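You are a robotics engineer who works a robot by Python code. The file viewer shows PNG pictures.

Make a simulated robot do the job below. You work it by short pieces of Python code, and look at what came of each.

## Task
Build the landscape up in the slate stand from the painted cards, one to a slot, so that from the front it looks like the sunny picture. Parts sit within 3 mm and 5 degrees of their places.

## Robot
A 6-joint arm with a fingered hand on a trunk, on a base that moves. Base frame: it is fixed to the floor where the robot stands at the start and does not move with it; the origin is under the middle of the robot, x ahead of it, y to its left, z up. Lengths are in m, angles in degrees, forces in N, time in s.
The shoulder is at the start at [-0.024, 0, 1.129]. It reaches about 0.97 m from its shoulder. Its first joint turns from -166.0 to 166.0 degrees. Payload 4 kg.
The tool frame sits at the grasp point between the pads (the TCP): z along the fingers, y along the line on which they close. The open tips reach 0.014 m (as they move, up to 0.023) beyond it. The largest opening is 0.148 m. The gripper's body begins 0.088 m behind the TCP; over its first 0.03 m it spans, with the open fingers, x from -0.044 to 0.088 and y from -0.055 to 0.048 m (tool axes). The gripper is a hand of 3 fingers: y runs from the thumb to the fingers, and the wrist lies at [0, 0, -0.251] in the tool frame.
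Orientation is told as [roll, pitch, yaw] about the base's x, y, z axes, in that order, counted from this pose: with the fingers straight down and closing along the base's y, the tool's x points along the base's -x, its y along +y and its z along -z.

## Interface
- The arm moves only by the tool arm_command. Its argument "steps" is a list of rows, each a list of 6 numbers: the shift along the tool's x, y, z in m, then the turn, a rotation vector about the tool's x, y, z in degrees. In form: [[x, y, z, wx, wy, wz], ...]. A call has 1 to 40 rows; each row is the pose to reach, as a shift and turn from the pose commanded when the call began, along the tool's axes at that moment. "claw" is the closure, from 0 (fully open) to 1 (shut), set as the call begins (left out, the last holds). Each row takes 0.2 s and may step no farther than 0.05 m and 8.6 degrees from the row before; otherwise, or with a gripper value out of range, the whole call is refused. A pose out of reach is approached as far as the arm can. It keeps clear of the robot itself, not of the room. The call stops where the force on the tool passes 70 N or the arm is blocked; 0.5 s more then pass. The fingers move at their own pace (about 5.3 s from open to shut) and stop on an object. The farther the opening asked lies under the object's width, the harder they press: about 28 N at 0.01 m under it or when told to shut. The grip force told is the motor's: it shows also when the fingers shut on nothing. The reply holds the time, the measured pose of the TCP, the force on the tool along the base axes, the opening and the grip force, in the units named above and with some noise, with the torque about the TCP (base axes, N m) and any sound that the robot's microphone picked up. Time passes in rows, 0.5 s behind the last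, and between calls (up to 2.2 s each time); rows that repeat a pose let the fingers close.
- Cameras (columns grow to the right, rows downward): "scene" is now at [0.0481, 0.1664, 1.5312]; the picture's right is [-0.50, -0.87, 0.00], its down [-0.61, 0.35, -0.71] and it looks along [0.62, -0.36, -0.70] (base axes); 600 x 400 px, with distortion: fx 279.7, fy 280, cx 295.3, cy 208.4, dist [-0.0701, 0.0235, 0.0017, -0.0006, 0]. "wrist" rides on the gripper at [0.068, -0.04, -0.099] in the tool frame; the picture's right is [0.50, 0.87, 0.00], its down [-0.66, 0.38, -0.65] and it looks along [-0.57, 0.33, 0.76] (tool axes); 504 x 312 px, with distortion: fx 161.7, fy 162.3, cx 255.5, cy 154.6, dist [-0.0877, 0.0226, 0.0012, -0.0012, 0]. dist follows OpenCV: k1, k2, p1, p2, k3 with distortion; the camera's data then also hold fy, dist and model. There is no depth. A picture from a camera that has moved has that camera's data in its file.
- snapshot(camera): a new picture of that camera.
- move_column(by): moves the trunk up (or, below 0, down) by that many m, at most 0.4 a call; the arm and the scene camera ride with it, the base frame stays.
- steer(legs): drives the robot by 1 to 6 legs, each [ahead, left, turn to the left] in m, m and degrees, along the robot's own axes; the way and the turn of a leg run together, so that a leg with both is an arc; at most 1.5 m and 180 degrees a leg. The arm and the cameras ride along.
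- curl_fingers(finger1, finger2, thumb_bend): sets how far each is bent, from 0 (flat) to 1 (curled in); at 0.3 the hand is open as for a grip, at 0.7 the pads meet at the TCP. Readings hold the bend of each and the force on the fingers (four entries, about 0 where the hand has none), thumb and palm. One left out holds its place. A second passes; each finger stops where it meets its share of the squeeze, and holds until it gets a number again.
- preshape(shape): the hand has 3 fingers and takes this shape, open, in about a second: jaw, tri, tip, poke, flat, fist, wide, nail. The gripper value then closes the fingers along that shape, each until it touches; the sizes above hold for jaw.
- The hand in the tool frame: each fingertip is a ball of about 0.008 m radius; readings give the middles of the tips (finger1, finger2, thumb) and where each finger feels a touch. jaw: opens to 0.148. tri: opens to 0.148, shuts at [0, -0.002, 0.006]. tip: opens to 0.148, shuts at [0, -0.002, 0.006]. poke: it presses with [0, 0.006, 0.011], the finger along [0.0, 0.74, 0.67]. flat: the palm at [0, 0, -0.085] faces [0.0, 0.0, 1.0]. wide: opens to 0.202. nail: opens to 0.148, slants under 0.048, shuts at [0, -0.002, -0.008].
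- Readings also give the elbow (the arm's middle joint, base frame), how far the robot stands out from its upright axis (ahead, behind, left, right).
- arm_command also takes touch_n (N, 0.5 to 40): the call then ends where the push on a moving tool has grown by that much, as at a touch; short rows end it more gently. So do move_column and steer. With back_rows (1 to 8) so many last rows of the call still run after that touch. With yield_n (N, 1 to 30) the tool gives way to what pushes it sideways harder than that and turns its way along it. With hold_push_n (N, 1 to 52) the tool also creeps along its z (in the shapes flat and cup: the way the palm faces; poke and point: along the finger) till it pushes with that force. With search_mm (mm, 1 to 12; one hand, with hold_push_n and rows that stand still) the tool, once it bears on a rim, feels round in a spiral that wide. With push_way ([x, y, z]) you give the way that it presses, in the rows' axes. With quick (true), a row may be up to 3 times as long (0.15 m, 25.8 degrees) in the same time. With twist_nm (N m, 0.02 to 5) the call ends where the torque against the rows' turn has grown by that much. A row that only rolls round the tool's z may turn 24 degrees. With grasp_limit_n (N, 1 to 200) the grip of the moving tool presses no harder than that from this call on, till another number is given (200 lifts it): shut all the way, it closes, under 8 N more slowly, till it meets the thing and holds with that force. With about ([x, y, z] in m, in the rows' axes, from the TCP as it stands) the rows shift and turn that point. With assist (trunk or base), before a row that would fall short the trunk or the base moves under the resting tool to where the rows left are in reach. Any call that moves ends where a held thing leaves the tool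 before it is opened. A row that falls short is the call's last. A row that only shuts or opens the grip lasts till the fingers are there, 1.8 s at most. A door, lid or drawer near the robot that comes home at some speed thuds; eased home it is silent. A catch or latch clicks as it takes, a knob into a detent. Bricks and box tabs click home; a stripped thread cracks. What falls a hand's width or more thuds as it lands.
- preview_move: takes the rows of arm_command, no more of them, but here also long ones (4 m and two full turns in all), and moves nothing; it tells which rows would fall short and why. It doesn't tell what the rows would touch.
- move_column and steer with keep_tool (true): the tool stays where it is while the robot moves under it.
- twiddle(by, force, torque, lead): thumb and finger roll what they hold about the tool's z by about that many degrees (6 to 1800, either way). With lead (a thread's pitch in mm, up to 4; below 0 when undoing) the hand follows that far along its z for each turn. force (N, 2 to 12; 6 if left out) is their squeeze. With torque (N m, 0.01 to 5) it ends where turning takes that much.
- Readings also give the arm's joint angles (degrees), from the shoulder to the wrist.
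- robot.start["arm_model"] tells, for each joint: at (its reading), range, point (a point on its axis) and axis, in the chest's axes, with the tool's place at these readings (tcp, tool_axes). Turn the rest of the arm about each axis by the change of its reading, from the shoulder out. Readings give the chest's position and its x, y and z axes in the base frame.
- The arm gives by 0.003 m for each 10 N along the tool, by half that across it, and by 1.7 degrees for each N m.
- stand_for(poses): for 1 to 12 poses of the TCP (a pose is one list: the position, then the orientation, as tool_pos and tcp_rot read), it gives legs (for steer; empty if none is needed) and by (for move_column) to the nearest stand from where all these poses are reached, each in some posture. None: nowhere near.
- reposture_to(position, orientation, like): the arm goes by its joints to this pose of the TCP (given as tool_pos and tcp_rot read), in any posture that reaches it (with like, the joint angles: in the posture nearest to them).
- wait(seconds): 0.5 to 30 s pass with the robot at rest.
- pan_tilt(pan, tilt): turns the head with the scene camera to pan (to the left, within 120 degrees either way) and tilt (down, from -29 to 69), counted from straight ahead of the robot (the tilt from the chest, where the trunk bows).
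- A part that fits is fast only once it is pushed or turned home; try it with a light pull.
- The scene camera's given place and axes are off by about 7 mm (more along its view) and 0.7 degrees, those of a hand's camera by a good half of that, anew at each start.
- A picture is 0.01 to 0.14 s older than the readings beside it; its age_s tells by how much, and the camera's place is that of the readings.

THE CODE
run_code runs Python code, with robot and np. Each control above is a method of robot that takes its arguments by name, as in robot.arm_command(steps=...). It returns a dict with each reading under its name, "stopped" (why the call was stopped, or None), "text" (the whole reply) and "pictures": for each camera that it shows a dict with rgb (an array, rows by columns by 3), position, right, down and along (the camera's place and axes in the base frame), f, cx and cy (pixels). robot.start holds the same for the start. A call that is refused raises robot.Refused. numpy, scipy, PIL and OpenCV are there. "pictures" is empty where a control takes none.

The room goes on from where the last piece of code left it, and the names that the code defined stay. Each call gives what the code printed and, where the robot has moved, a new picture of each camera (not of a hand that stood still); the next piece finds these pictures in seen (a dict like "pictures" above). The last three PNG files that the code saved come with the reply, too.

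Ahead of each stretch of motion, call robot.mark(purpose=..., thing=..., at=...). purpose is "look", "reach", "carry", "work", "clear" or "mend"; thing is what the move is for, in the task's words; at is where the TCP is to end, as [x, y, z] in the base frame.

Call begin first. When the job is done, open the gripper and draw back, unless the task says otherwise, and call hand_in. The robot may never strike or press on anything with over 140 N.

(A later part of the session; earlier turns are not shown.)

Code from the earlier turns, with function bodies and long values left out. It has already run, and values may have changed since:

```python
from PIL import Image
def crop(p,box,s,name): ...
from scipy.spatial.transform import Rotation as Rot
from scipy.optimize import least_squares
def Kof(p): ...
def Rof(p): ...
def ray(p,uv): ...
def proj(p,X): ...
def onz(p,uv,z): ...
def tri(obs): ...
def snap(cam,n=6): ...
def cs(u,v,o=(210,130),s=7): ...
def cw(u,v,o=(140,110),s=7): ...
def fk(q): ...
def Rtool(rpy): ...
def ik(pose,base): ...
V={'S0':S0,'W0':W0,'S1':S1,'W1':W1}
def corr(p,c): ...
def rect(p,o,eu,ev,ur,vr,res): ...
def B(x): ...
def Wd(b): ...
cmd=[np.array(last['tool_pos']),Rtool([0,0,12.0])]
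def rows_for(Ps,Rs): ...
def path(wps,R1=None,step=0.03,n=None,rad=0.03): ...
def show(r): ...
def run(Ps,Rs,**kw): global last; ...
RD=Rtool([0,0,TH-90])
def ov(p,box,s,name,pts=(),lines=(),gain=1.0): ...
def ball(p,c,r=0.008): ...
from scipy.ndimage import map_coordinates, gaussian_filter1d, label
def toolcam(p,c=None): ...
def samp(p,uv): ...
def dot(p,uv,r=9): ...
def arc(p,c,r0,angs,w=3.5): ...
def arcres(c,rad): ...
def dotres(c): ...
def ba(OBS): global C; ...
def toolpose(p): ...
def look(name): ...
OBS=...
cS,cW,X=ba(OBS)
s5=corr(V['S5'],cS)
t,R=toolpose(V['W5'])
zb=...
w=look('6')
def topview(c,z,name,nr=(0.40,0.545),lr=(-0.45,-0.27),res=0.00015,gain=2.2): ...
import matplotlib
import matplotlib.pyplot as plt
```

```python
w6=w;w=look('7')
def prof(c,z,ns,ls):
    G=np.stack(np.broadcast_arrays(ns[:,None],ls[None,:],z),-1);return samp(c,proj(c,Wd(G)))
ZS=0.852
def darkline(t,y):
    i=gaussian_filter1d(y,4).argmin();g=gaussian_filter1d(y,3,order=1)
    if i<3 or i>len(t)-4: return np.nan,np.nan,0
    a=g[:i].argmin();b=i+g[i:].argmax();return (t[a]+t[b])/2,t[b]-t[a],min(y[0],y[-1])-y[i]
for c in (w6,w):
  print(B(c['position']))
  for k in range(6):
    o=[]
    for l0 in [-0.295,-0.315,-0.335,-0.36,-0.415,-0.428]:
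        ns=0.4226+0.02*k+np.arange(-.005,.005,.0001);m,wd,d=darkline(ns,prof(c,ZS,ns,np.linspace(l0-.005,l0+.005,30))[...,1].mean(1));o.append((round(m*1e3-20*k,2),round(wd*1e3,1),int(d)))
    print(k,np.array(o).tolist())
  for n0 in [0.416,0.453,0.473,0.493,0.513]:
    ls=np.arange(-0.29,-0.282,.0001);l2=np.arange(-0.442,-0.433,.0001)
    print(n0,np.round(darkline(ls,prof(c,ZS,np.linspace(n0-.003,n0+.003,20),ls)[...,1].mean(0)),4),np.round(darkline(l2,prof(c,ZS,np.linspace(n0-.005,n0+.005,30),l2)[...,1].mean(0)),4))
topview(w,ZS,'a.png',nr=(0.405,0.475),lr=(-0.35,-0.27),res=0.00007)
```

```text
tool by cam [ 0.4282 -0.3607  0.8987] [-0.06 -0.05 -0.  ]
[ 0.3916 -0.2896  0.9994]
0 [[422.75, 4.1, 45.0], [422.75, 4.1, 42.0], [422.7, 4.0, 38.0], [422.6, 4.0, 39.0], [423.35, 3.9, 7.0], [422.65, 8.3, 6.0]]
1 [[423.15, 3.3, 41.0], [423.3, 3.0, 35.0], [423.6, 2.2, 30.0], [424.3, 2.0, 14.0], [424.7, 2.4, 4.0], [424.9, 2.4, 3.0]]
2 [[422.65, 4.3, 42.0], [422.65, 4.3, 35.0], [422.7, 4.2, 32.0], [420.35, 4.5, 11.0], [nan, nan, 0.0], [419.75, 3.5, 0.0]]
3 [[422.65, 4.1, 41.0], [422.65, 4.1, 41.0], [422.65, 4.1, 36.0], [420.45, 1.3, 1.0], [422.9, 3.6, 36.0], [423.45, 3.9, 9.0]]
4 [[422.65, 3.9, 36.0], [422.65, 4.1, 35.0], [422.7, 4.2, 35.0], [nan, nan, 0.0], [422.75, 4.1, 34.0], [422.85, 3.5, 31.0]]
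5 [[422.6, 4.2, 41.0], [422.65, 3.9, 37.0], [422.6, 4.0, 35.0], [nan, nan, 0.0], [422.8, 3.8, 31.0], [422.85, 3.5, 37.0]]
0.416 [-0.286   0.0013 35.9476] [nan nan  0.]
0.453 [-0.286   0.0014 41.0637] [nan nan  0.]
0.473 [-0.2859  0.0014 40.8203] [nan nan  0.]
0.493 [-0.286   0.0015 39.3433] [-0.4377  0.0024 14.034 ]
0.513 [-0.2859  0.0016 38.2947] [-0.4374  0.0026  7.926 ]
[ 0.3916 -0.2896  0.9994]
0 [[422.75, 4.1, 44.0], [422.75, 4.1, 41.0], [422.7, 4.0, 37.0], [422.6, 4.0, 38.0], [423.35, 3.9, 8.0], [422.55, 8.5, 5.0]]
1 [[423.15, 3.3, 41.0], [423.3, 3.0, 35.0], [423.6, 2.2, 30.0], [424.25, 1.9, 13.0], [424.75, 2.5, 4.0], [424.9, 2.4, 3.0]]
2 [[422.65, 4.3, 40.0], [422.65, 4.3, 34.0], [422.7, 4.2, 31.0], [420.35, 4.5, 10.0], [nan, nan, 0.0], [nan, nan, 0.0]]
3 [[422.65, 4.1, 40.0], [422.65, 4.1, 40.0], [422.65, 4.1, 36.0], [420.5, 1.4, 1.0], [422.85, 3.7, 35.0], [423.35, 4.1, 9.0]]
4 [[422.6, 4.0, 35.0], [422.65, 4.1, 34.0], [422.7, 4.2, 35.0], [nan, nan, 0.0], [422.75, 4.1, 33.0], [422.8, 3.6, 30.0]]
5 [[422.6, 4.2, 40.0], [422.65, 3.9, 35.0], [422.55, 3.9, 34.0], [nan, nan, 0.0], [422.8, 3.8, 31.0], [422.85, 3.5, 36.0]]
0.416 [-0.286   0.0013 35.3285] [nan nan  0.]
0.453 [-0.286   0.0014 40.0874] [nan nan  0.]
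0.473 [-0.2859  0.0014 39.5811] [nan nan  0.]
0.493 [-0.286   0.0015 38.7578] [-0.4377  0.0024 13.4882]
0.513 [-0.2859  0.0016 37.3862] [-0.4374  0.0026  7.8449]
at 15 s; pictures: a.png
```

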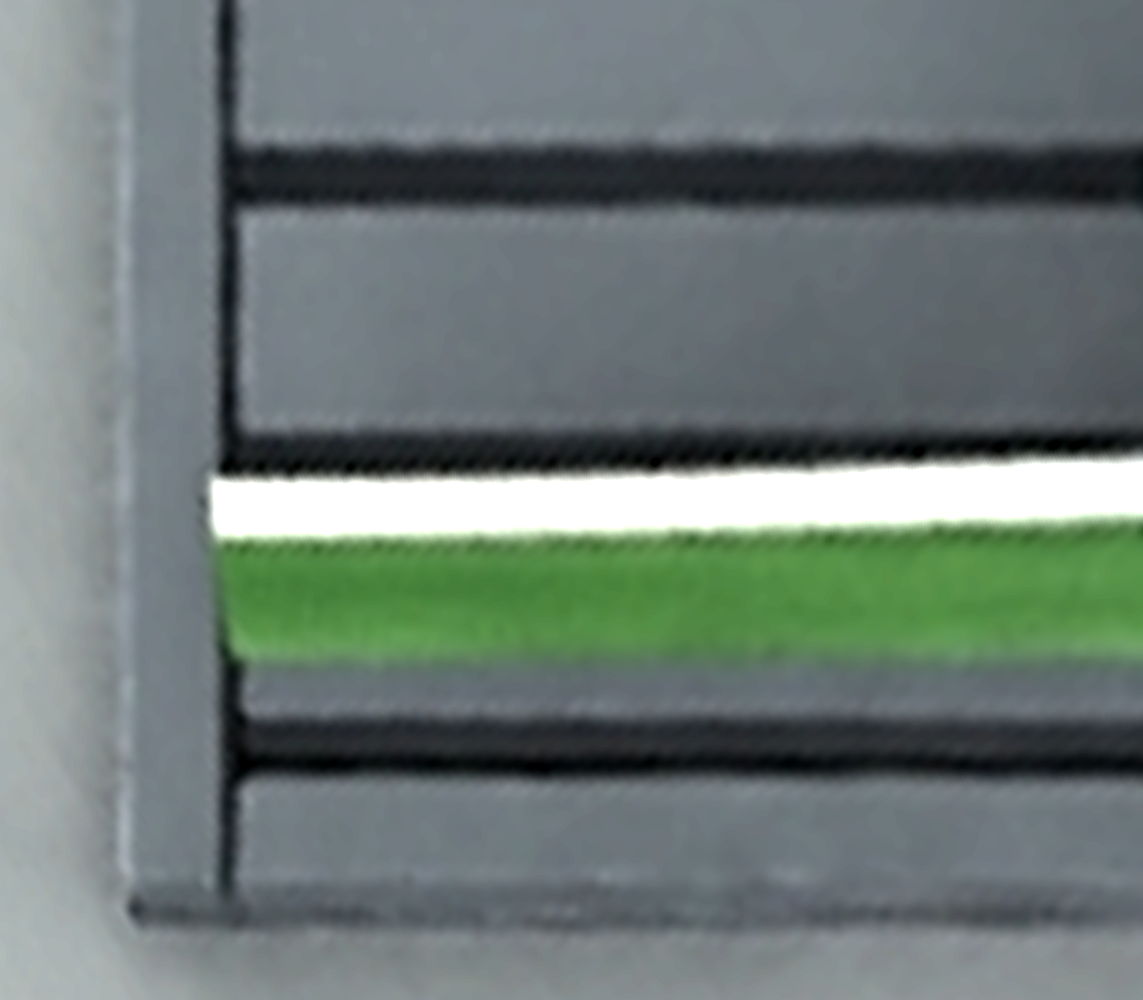

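```python
N0,LL,LC=0.4227,-0.286,-0.3618
def standfit(c,ks,verbose=True):
    # shifts the camera so that the free slots and the left groove lie where the model has them
    c=dict(c)
    for it in range(2):
        A=[];Bq=[]
        for k in ks:
            for l0 in np.arange(-0.294,-0.432,-0.008):
                ns=N0+0.02*k+np.arange(-.0055,.0055,.0001);I=prof(c,ZS,ns,np.linspace(l0-.004,l0+.004,24)).mean(1);m,wd,d=darkline(ns,I[:,1])
                if d>14 and 0.0033<wd<0.0048 and np.abs(I[:,2]-I[:,0]).max()<22 and np.abs(I[:,1]-I[:,0]).max()<14: A.append((proj(c,Wd([m,l0,ZS])),N0+0.02*k))
            for n0 in N0+0.02*k+np.array([0.006,0.012] if k<5 else [0.005]):
                ls=np.arange(LL-.004,LL+.004,.0001);I=prof(c,ZS,np.linspace(n0-.002,n0+.002,16),ls).mean(0);m,wd,d=darkline(ls,I[:,1])
                if d>10 and wd<0.003 and np.abs(I[:,2]-I[:,0]).max()<22: Bq.append(proj(c,Wd([n0,m,ZS])))
        ua=np.array([a[0] for a in A]);na=np.array([a[1] for a in A]);ub=np.array(Bq)
        def mv(x):
            q=dict(c);Rz=Rot.from_rotvec([0,0,x[3]]).as_matrix();q['position']=c['position']+Wd(x[:3])
            for kk in('right','down','along'): q[kk]=Rz@c[kk]
            return q
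        def f(x):
            q=mv(x);return np.r_[(B(onz(q,ua,ZS))[:,0]-na)/0.00015 if len(A) else [],(B(onz(q,ub,ZS))[:,1]-LL)/0.00015 if len(Bq) else [],x/[0.002,0.002,0.001,0.003]]
        s=least_squares(f,np.zeros(4),loss='soft_l1',x_scale=1e-3);c=mv(s.x)
        if verbose and it==0: print('standfit',len(A),len(Bq),s.x*1e3,'rms',np.std(s.fun).round(2))
    return c
def cardedge(c,zb,n_guess,chan,ls=(-0.293,-0.305,-0.317,-0.329,-0.341,-0.415,-0.428),win=0.004):
    out=[]
    for l0 in ls:
        ns=n_guess+np.arange(-win,win,.0001);I=prof(c,zb,ns,np.linspace(l0-.005,l0+.005,30)).mean(1)@np.array(chan,float)
        g=gaussian_filter1d(I,5,order=1);out.append((l0*1e3,ns[g.argmax()]*1e3,g.max()*10))
    print(np.round(out,2).T);return np.array(out)
c=standfit(w,range(6));cardedge(c,0.8705,0.424,[0,1,-1])
r=run(*path([cmd[0]+Wd([-0.003,0,-0.0155])],n=4))
w=look('8');c=standfit(w,range(1,6));zb=c['position'][2]-(0.9994-0.8705);print('zb',zb,B(c['position']))
cardedge(c,zb,0.4212,[0,1,-1])
topview(c,ZS,'a.png',nr=(0.405,0.475),lr=(-0.35,-0.27),res=0.00007);topview(c,ZS,'b.png',nr=(0.40,0.49),lr=(-0.47,-0.27));
```

```text
standfit 51 10 [ 0.0329  0.0389  0.0889 -1.3405] rms 0.43
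[[-293.   -305.   -317.   -329.   -341.   -415.   -428.  ]
 [ 424.3   424.4   424.4   424.4   424.4   424.8   424.5 ]
 [  15.05   13.94   13.06   12.98   12.65    7.6     9.29]]
t 16.1 stop None | B [ 0.4235 -0.3601  0.883 ] cmdB [ 0.4225 -0.3603  0.882 ] rot [0.0, 0.1, -77.1] | F [-0.5 -0.4 -0.2] M [-0.02 -0.03 -0.01] | w 0.0037 gf 14.6 [0.0, 0.1, 0.1, 0.0, 13.6, 0.0] [[0.0051, 0.0039, 0.0048], [-0.005, 0.0039, 0.0051], [-0.0001, -0.0084, 0.0046]]
['touch: [-, -, [-0.0001, -0.0044, 0.0047]]', "joints allow a turn about the tool's z of: [180.0, -160.0]"]
tool by cam [ 0.4238 -0.3611  0.882 ] [ 0.06 -0.    0.09]
standfit 49 9 [-0.2499 -0.4619  1.5132 -2.2495] rms 0.45
zb 0.8555913279586721 [ 0.3869 -0.2908  0.9845]
[[-293.   -305.   -317.   -329.   -341.   -415.   -428.  ]
 [ 419.8   419.8   419.7   419.7   419.7   419.8   419.5 ]
 [  12.27   11.24   10.7    10.7    10.97    6.25    8.98]]
at 16 s; pictures: scene, wrist, a.png, b.png
```

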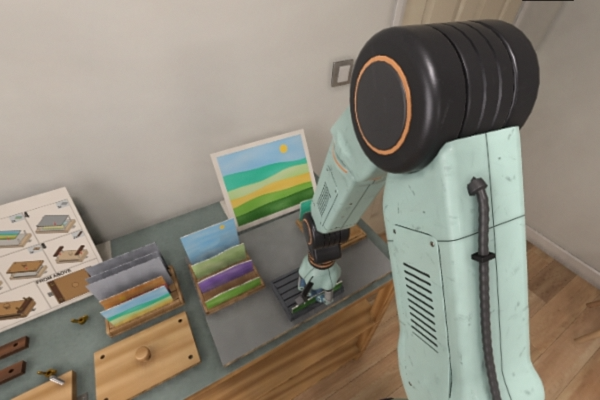

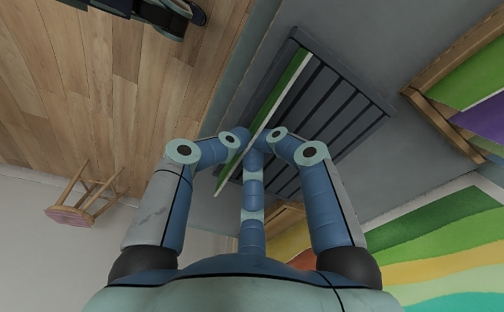

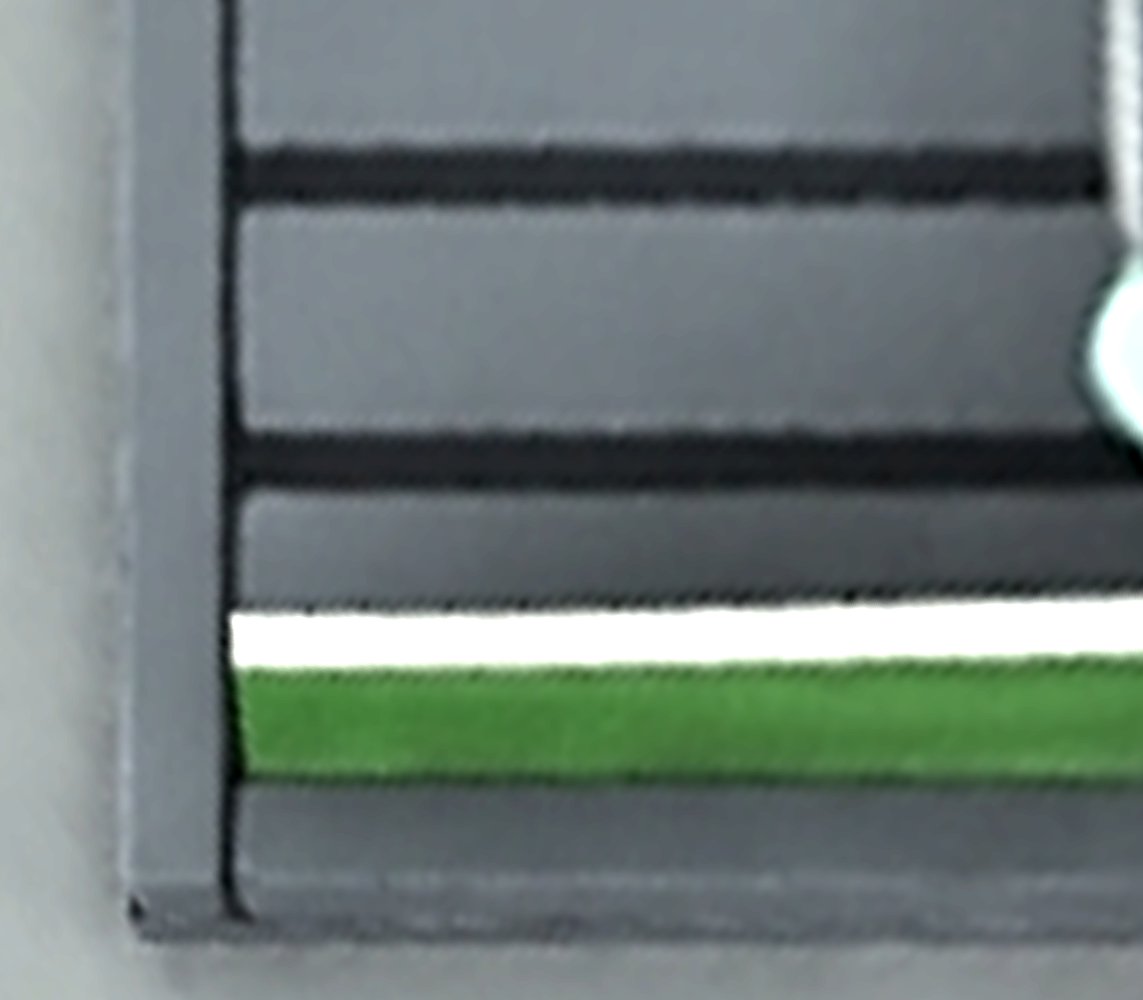

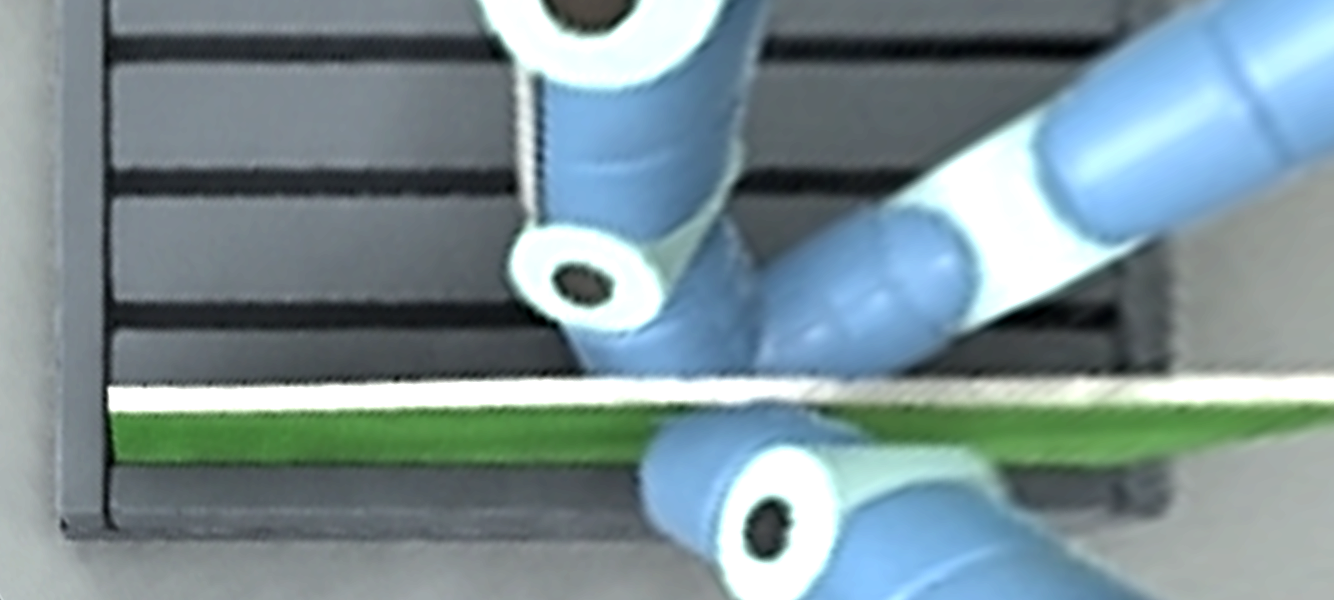

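```python
r=run(*path([cmd[0]+Wd([0.0015,0.0007,-0.002])],n=2))
w=look('9');c=standfit(w,range(1,6));zb=c['position'][2]-(0.9994-0.8705);print('zb',zb,B(c['position']))
cardedge(c,zb,0.4212,[0,1,-1])
topview(c,ZS,'a.png',nr=(0.405,0.475),lr=(-0.35,-0.27),res=0.00007);topview(c,ZS,'b.png',nr=(0.40,0.49),lr=(-0.47,-0.27));
```

```text
t 16.6 stop None | B [ 0.4252 -0.3597  0.8811] cmdB [ 0.424  -0.3596  0.88  ] rot [-0.1, 0.1, -77.1] | F [-1.1  0.1 -0.4] M [0.02 0.01 0.04] | w 0.0037 gf 15.1 [0.0, 0.0, 0.0, 0.0, 13.7, 0.1] [[0.0051, 0.0039, 0.0048], [-0.005, 0.0039, 0.0051], [-0.0001, -0.0084, 0.0046]]
['touch: [-, -, [0.0001, -0.004, 0.0052]]', "joints allow a turn about the tool's z of: [180.0, -160.0]"]
tool by cam [ 0.4246 -0.3592  0.8811] [0.1  0.02 0.09]
standfit 50 9 [-0.3208 -1.3558 -0.0619 -2.4908] rms 0.53
zb 0.8530968204292584 [ 0.3876 -0.2898  0.982 ]
[[-293.   -305.   -317.   -329.   -341.   -415.   -428.  ]
 [ 420.6   420.6   420.6   420.6   420.4   420.7   420.2 ]
 [  11.59   10.93    9.95    9.63   10.14    7.05    7.9 ]]
at 17 s; pictures: scene, wrist, a.png, b.png
```

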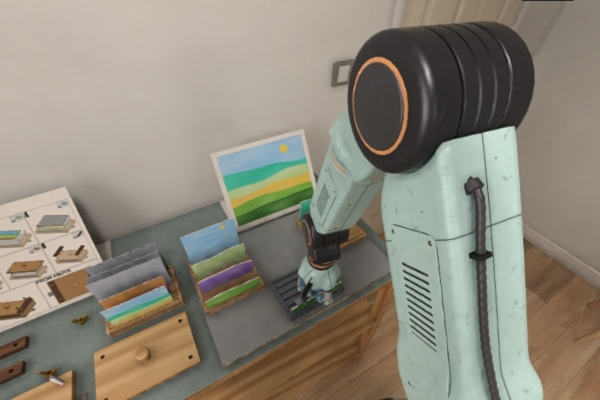

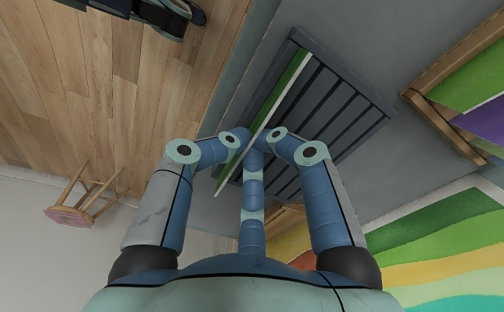

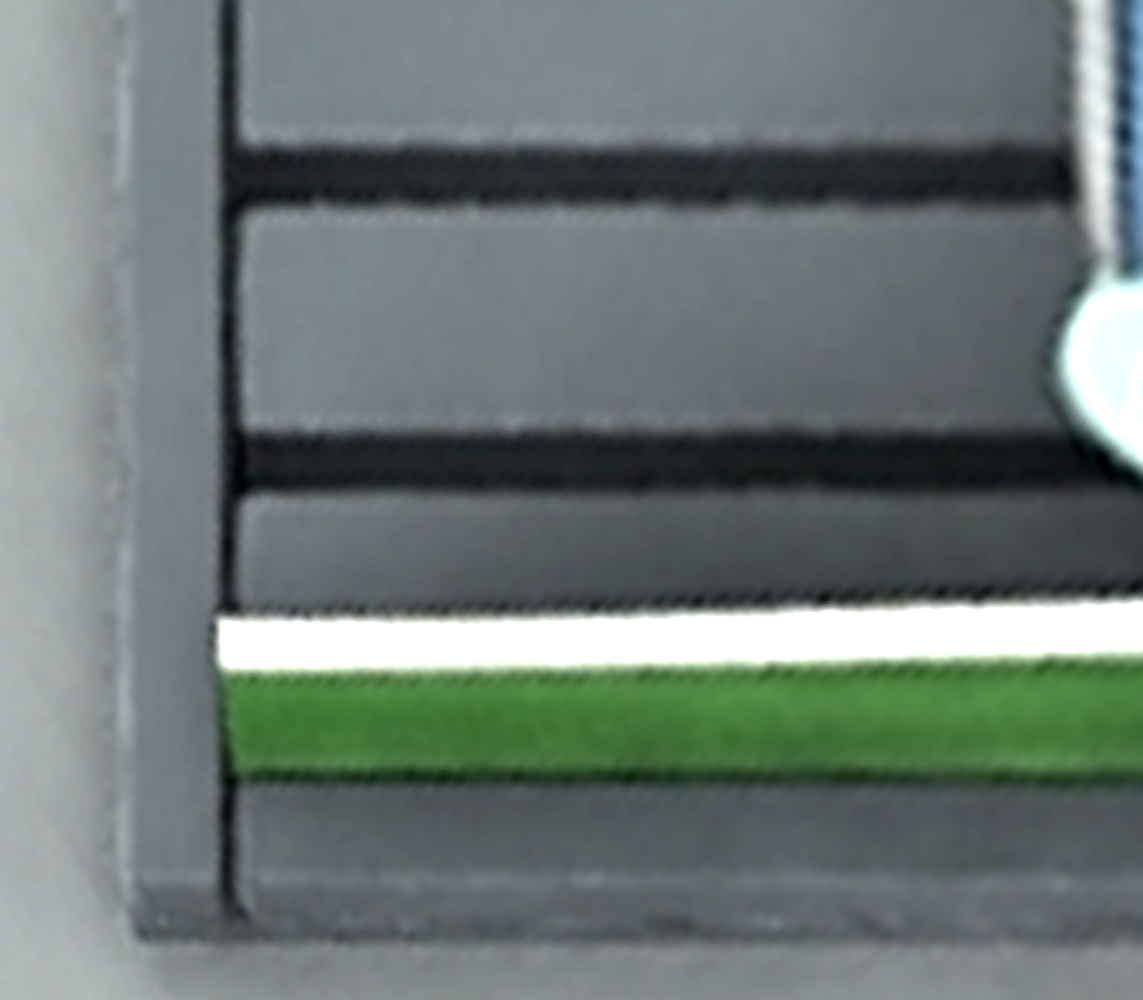

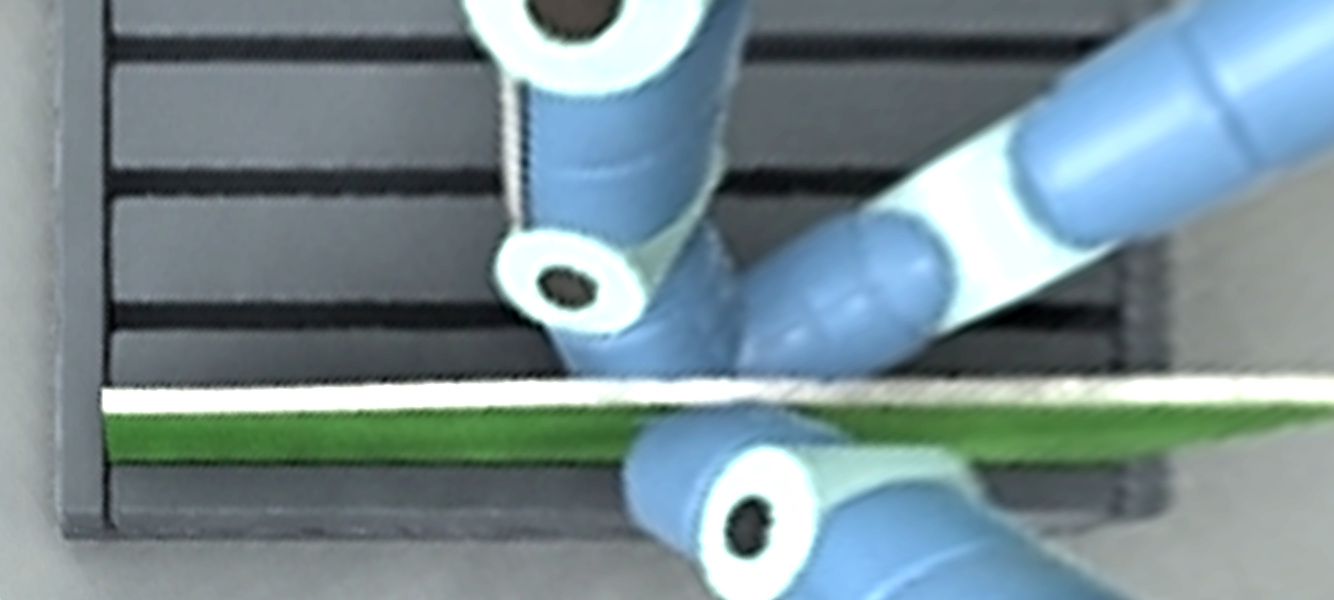

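```python
p0=cmd[0]+Wd([0.0005,0,0])
Ps=[p0+[0,0,-d] for d in np.r_[0.0002,0.001,0.002,0.003,0.004,np.arange(0.0055,0.0146,0.0015)]]
r=run(Ps,[RD]*len(Ps),touch_n=3)
w=look('10');c=standfit(w,range(1,6));zb=c['position'][2]-(0.9994-0.8705);print('zb',zb,B(c['position']))
cardedge(c,ZS,0.4212,[0,1,-1])
ov(w,(170,10,370,220),5,'a.png',gain=1.5);topview(c,ZS,'b.png',nr=(0.40,0.49),lr=(-0.47,-0.27));crop(V['S10'],(260,220,370,330),8,'c.png')
```

```text
t 19.2 stop stopped in row 10: the force on the tool changed by as much as was asked; the commanded pose now lies on the row's line, as far along as the tool got | B [ 0.4245 -0.3598  0.8723] cmdB [ 0.4245 -0.3598  0.8723] rot [-0.1, 0.1, -77.1] | F [-0.2  0.3  0.9] M [-0.01 -0.01  0.  ] | w 0.0037 gf 14.5 [0.0, 0.0, 0.0, 0.0, 14.3, 0.1] [[0.0051, 0.0039, 0.0048], [-0.005, 0.0039, 0.0051], [-0.0001, -0.0084, 0.0046]]
['touch: [-, -, [-0.0004, -0.0041, 0.0047]]', "joints allow a turn about the tool's z of: [180.0, -160.0]", "stopped in row 10: the force on the tool changed by as much as was asked; the commanded pose now lies on the row's line, as far along as the tool got"]
tool by cam [ 0.4233 -0.3592  0.8737] [0.01 0.04 0.15]
standfit 48 9 [ 1.3577 -1.6654 -0.6428 -4.5942] rms 0.46
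zb 0.8449784434086465 [ 0.388  -0.29    0.9739]
[[-293.   -305.   -317.   -329.   -341.   -415.   -428.  ]
 [ 420.8   420.8   420.8   420.8   420.9   420.6   420.6 ]
 [  11.2    10.33   10.04   10.89    9.23    7.93    8.  ]]
at 19 s; pictures: scene, wrist, a.png, b.png, c.png
```

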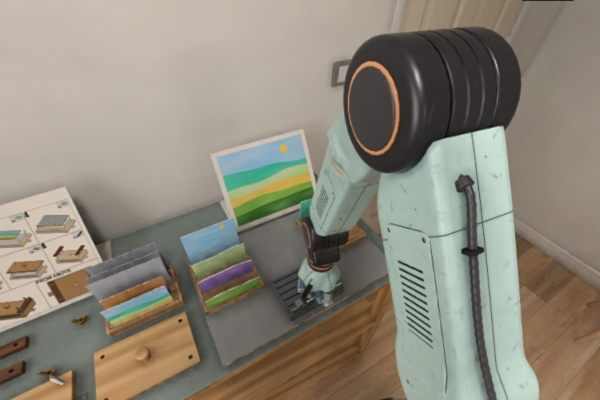

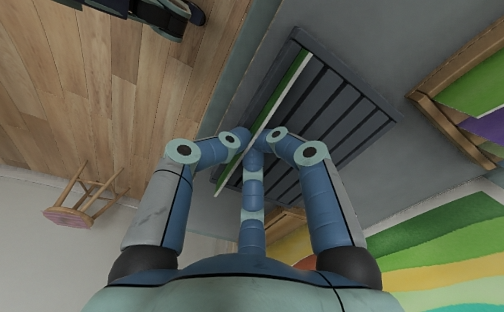

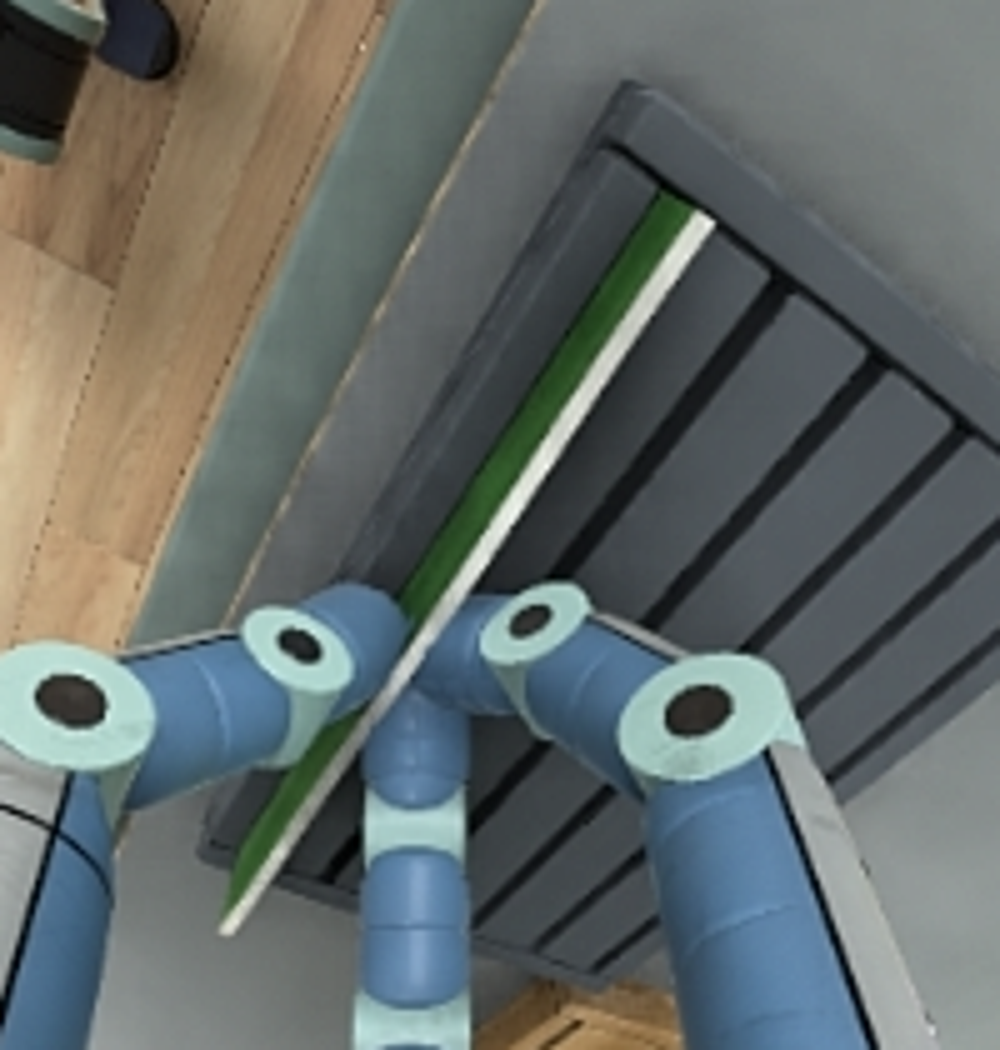

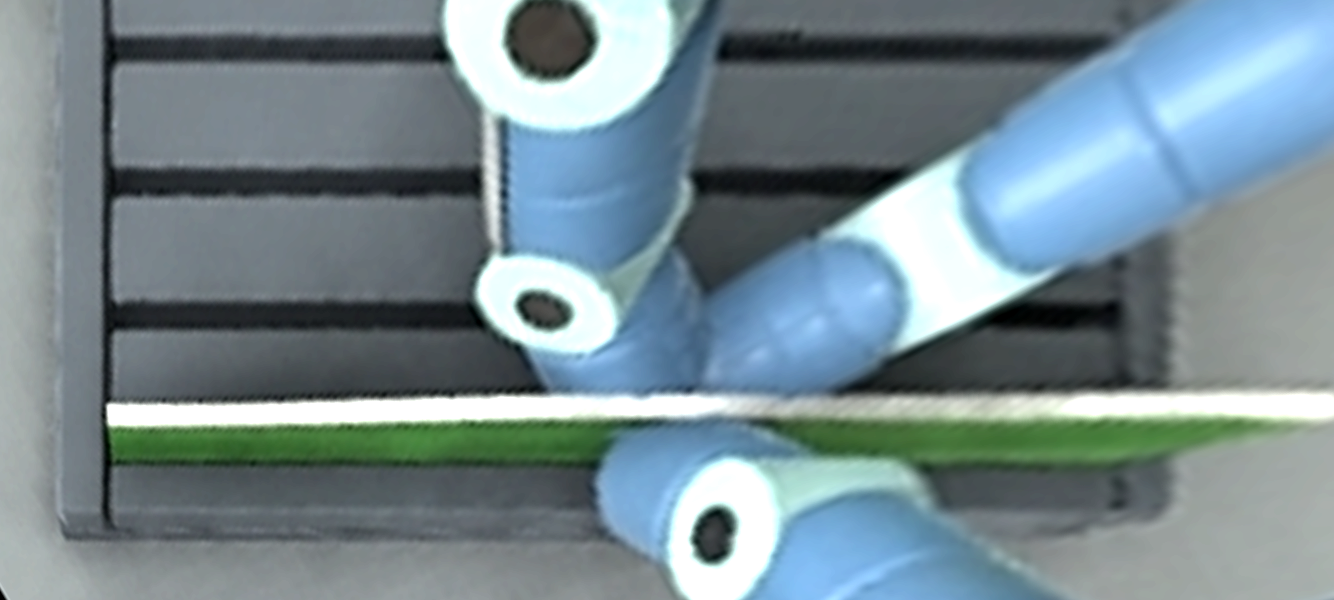

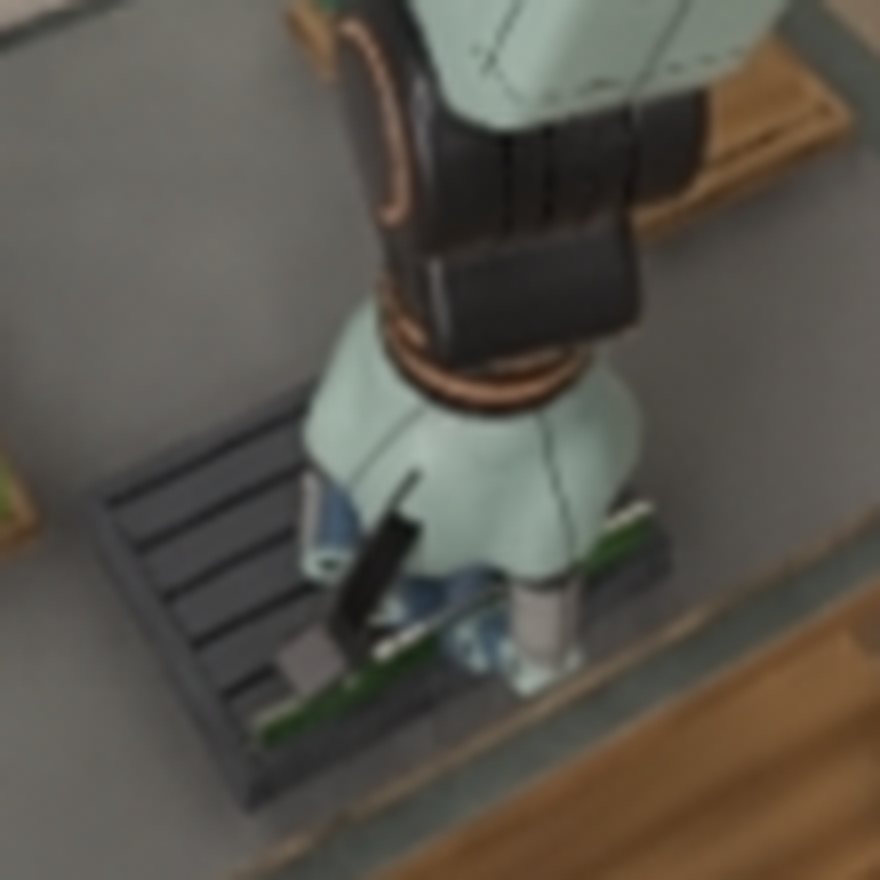

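```python
def release(name,up=0.03):
    robot.mark(purpose="clear",thing=name,at=[float(v) for v in cmd[0]+[0,0,up]])
    run([cmd[0].copy()],[cmd[1]],claw=0.8)
release("dark green card")
robot.mark(purpose="reach",thing="green card",at=[float(v) for v in Wd([0.5445,-0.1805,0.882])])
r=run(*path([cmd[0]+[0,0,0.05],Wd([0.5445,-0.1805,0.93]),Wd([0.5445,-0.1805,0.908])],RD,step=0.035,rad=0.025))
w=look('11')
ov(w,(130,0,450,260),4,'a.png',pts=[X[k] for k in X if k[:2] in('gr','pu','pa','sk')])
ov(w,(270,10,420,140),8,'b.png',pts=[X[k] for k in X if k[:2] in('gr','pu','pa','sk')])
ov(w,(190,130,340,260),8,'c.png',pts=[X[k] for k in X if k[:2] in('gr','pu','pa','sk')])
```

```text
t 20.3 stop None | B [ 0.4245 -0.3598  0.872 ] cmdB [ 0.4245 -0.3598  0.8723] rot [-0.1, 0.1, -77.1] | F [-0.2 -0.8 -0.5] M [-0.02  0.04 -0.01] | w 0.0297 gf 0.1 [0.0, 0.1, 0.0, 0.1, 0.0, 0.0] [[0.0197, 0.0109, 0.0058], [-0.0197, 0.0111, 0.0065], [-0.0002, -0.0225, 0.0061]]
['mean force: [0.04, 0.06, 0.47]', "joints allow a turn about the tool's z of: [180.0, -160.0]"]
t 23.0 stop None | B [ 0.5448 -0.1789  0.9068] cmdB [ 0.5445 -0.1805  0.908 ] rot [-0.1, 0.1, -77.1] | F [-0.3  0.4  0.9] M [-0.03 -0.    0.  ] | w 0.0298 gf 0.0 [0.0, 0.0, 0.0, 0.0, 0.0, 0.0] [[0.0202, 0.0106, 0.0061], [-0.0197, 0.0111, 0.0065], [-0.0002, -0.0225, 0.0061]]
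["joints allow a turn about the tool's z of: [150.0, -190.0]"]
tool by cam [ 0.5441 -0.1787  0.9081] [0.06 0.05 0.07]
at 23 s; pictures: scene, wrist, a.png, b.png, c.png
```

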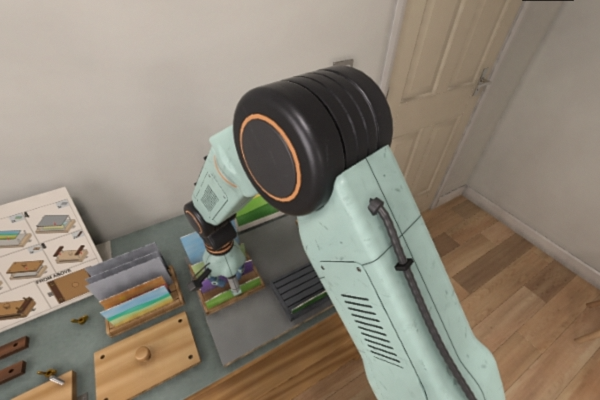

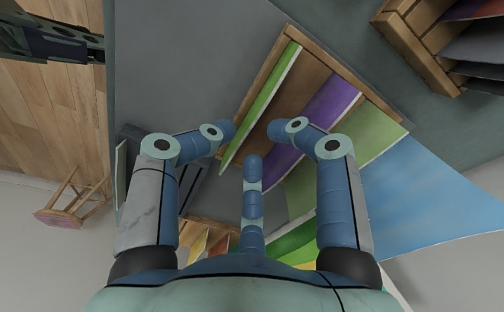

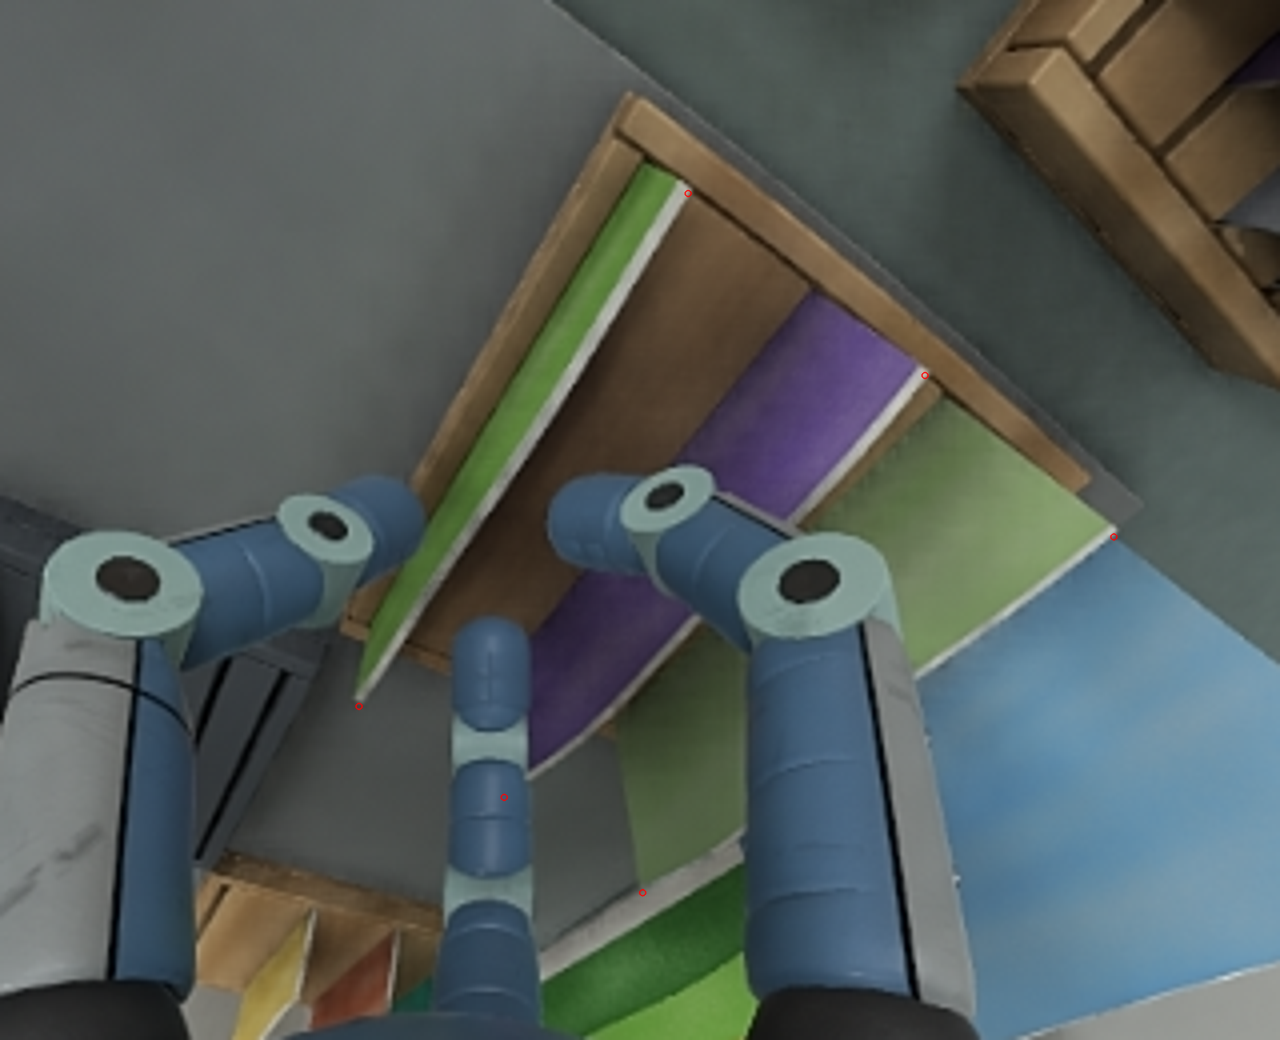

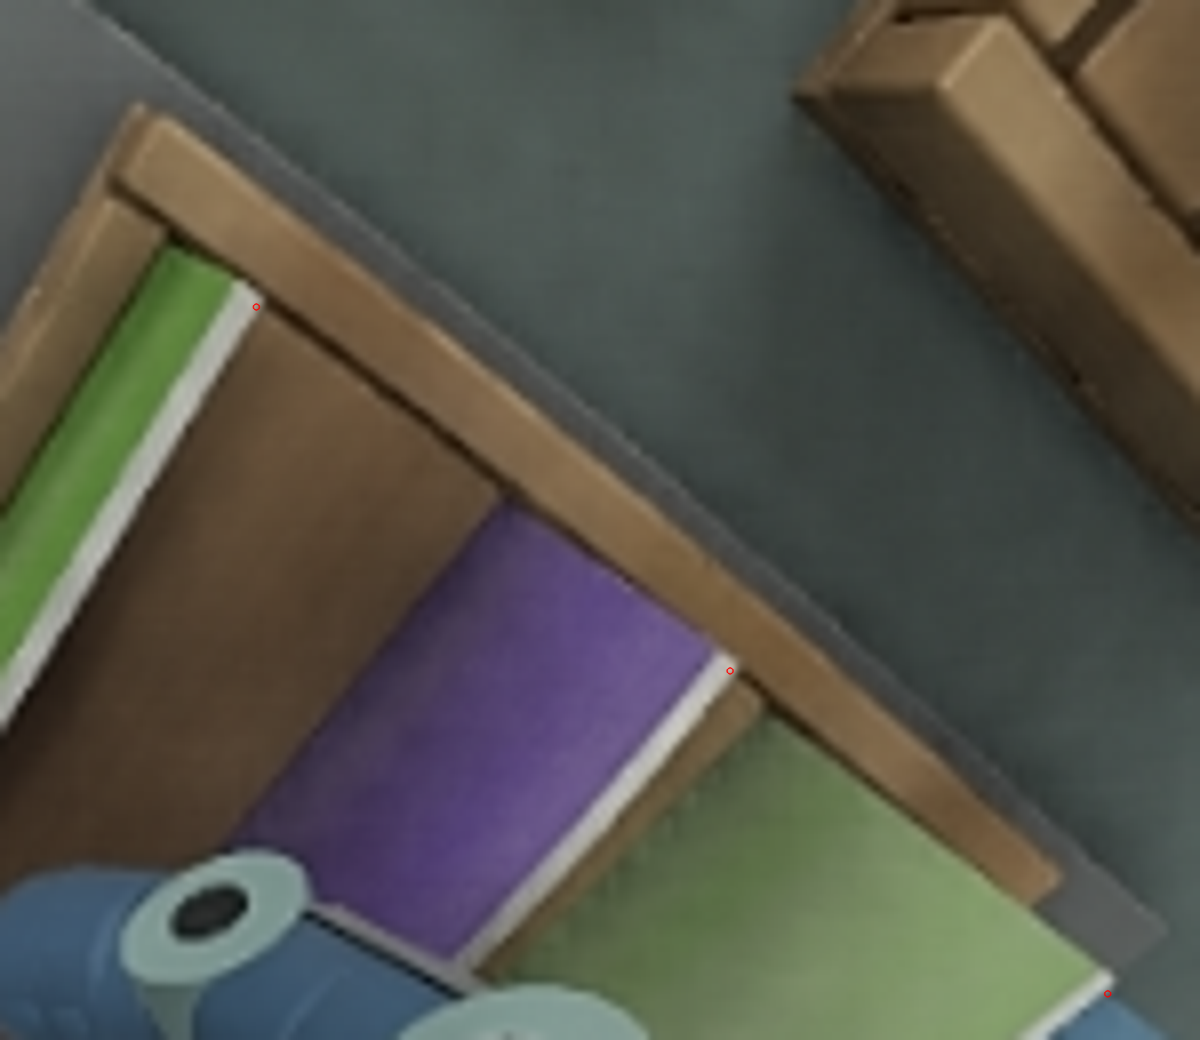

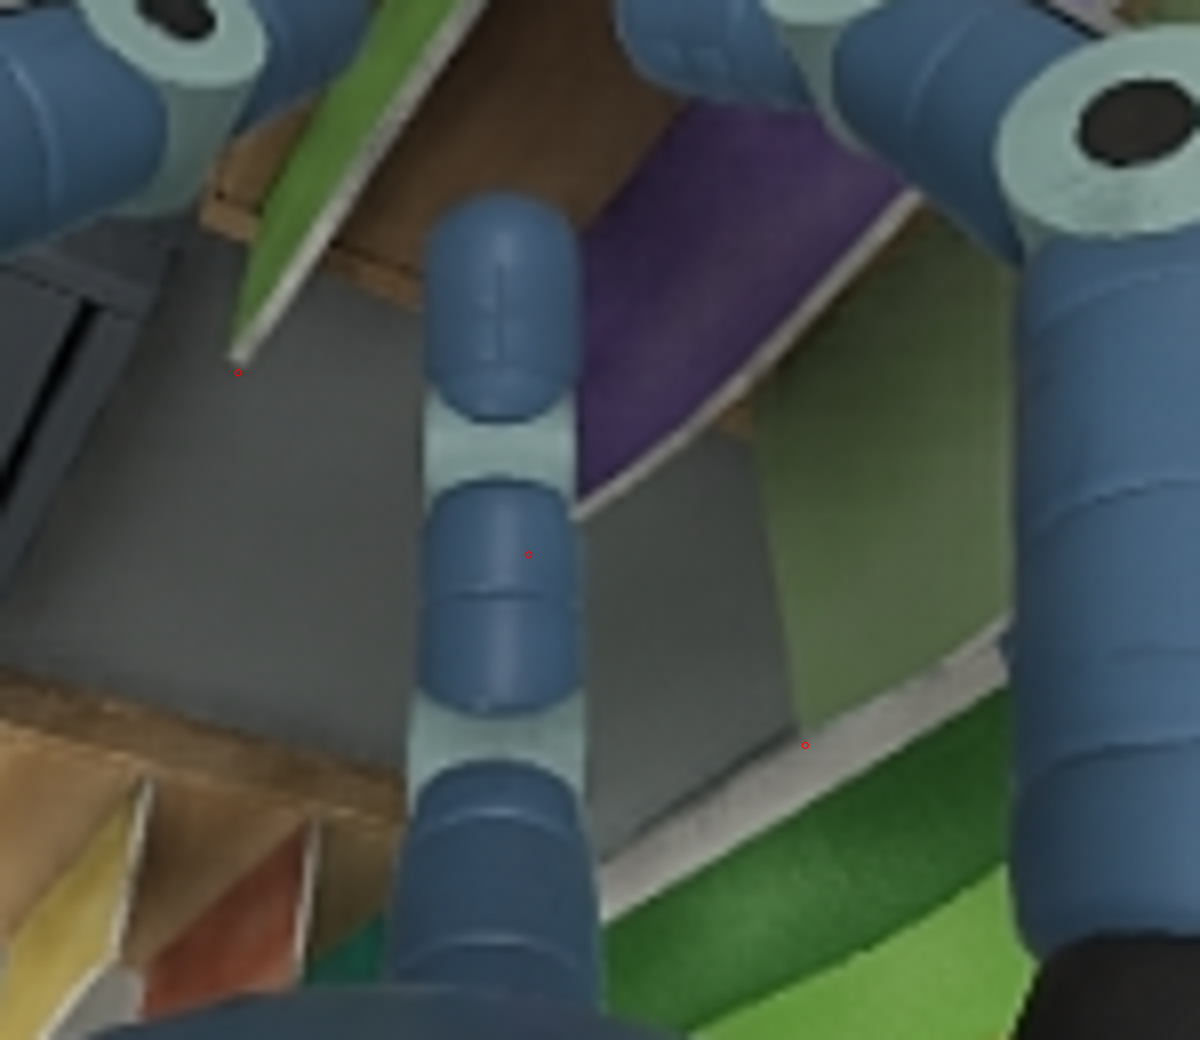

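```python
OBS+=[('green TL','W11',cs(252,288,(270,10),8)),('purple TL','W11',cs(730,656,(270,10),8)),('pale TL','W11',cs(1108,974,(270,10),8)),('green TR','W11',cs(236,363,(190,130),8)),('pale TR','W11',cs(803,738,(190,130),8))]
OBS+=[('yel TL','W11',cs(120,957,(190,130),8)),('yel TR','W11',cs(36,1075,(190,130),8))][:0]
cS1,cW1=cS.copy(),cW.copy()
_cS,_cW,X=ba(OBS)
for k in X:
    if k[:2] in ('gr','pa','pu','sk'): print(k,B(X[k]))
print(B(C['W11']['position']-w['position']))
T=toolcam(V['W10'])
for nm,uv in [('DIP',cs(298,645,(170,10),5)),('PIP',cs(70,701,(170,10),5))]:
    d=ray(T,uv);print(nm,T['position']+d*(0.0095-T['position'][0])/d[0])
T=toolcam(V['W11'])
for nm,uv in [('DIP',cs(328,525,(130,0),4)),('PIP',cs(128,579,(130,0),4))]:
    d=ray(T,uv);print(nm,T['position']+d*(0.0095-T['position'][0])/d[0])
im=rect(toolcam(V['W10']),[0.0095,0,0],[0,1,0],[0,0,1],(-0.08,0.01),(-0.05,0.04),0.0001)
im[::100,::3]=255;im[::3,::100]=255
Image.fromarray(im).save('a.png')
```

```text
rms 0.5843654644226361 [-0.0002  0.0023 -0.0031 -0.0003 -0.0096 -0.0148  0.004   0.0003 -0.0014 -0.0019 -0.0031  0.0006] [0.003  0.003  0.0019 0.0034 0.0033 0.0027 0.0008 0.0008 0.0013 0.0018 0.0022 0.0017] [0.0008 0.0006 0.0017 0.0008 0.0009 0.0016]
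green TL [ 0.541  -0.1036  0.8805]
green TR [ 0.5414 -0.2534  0.8808]
pale TL [ 0.6416 -0.1033  0.9088]
pale TR [ 0.6408 -0.2533  0.9141]
purple TL [ 0.591  -0.1034  0.8974]
purple TR [ 0.5912 -0.2536  0.8954]
sky TL [ 0.6979 -0.103   0.965 ]
sky TR [ 0.6967 -0.2528  0.9667]
[ 0.0003 -0.0002  0.0002]
DIP [ 0.0095 -0.0213 -0.0147]
PIP [ 0.0095 -0.0428 -0.0393]
DIP [ 0.0095 -0.0334 -0.0148]
PIP [ 0.0095 -0.0528 -0.0412]
at 23 s; pictures: a.png
```

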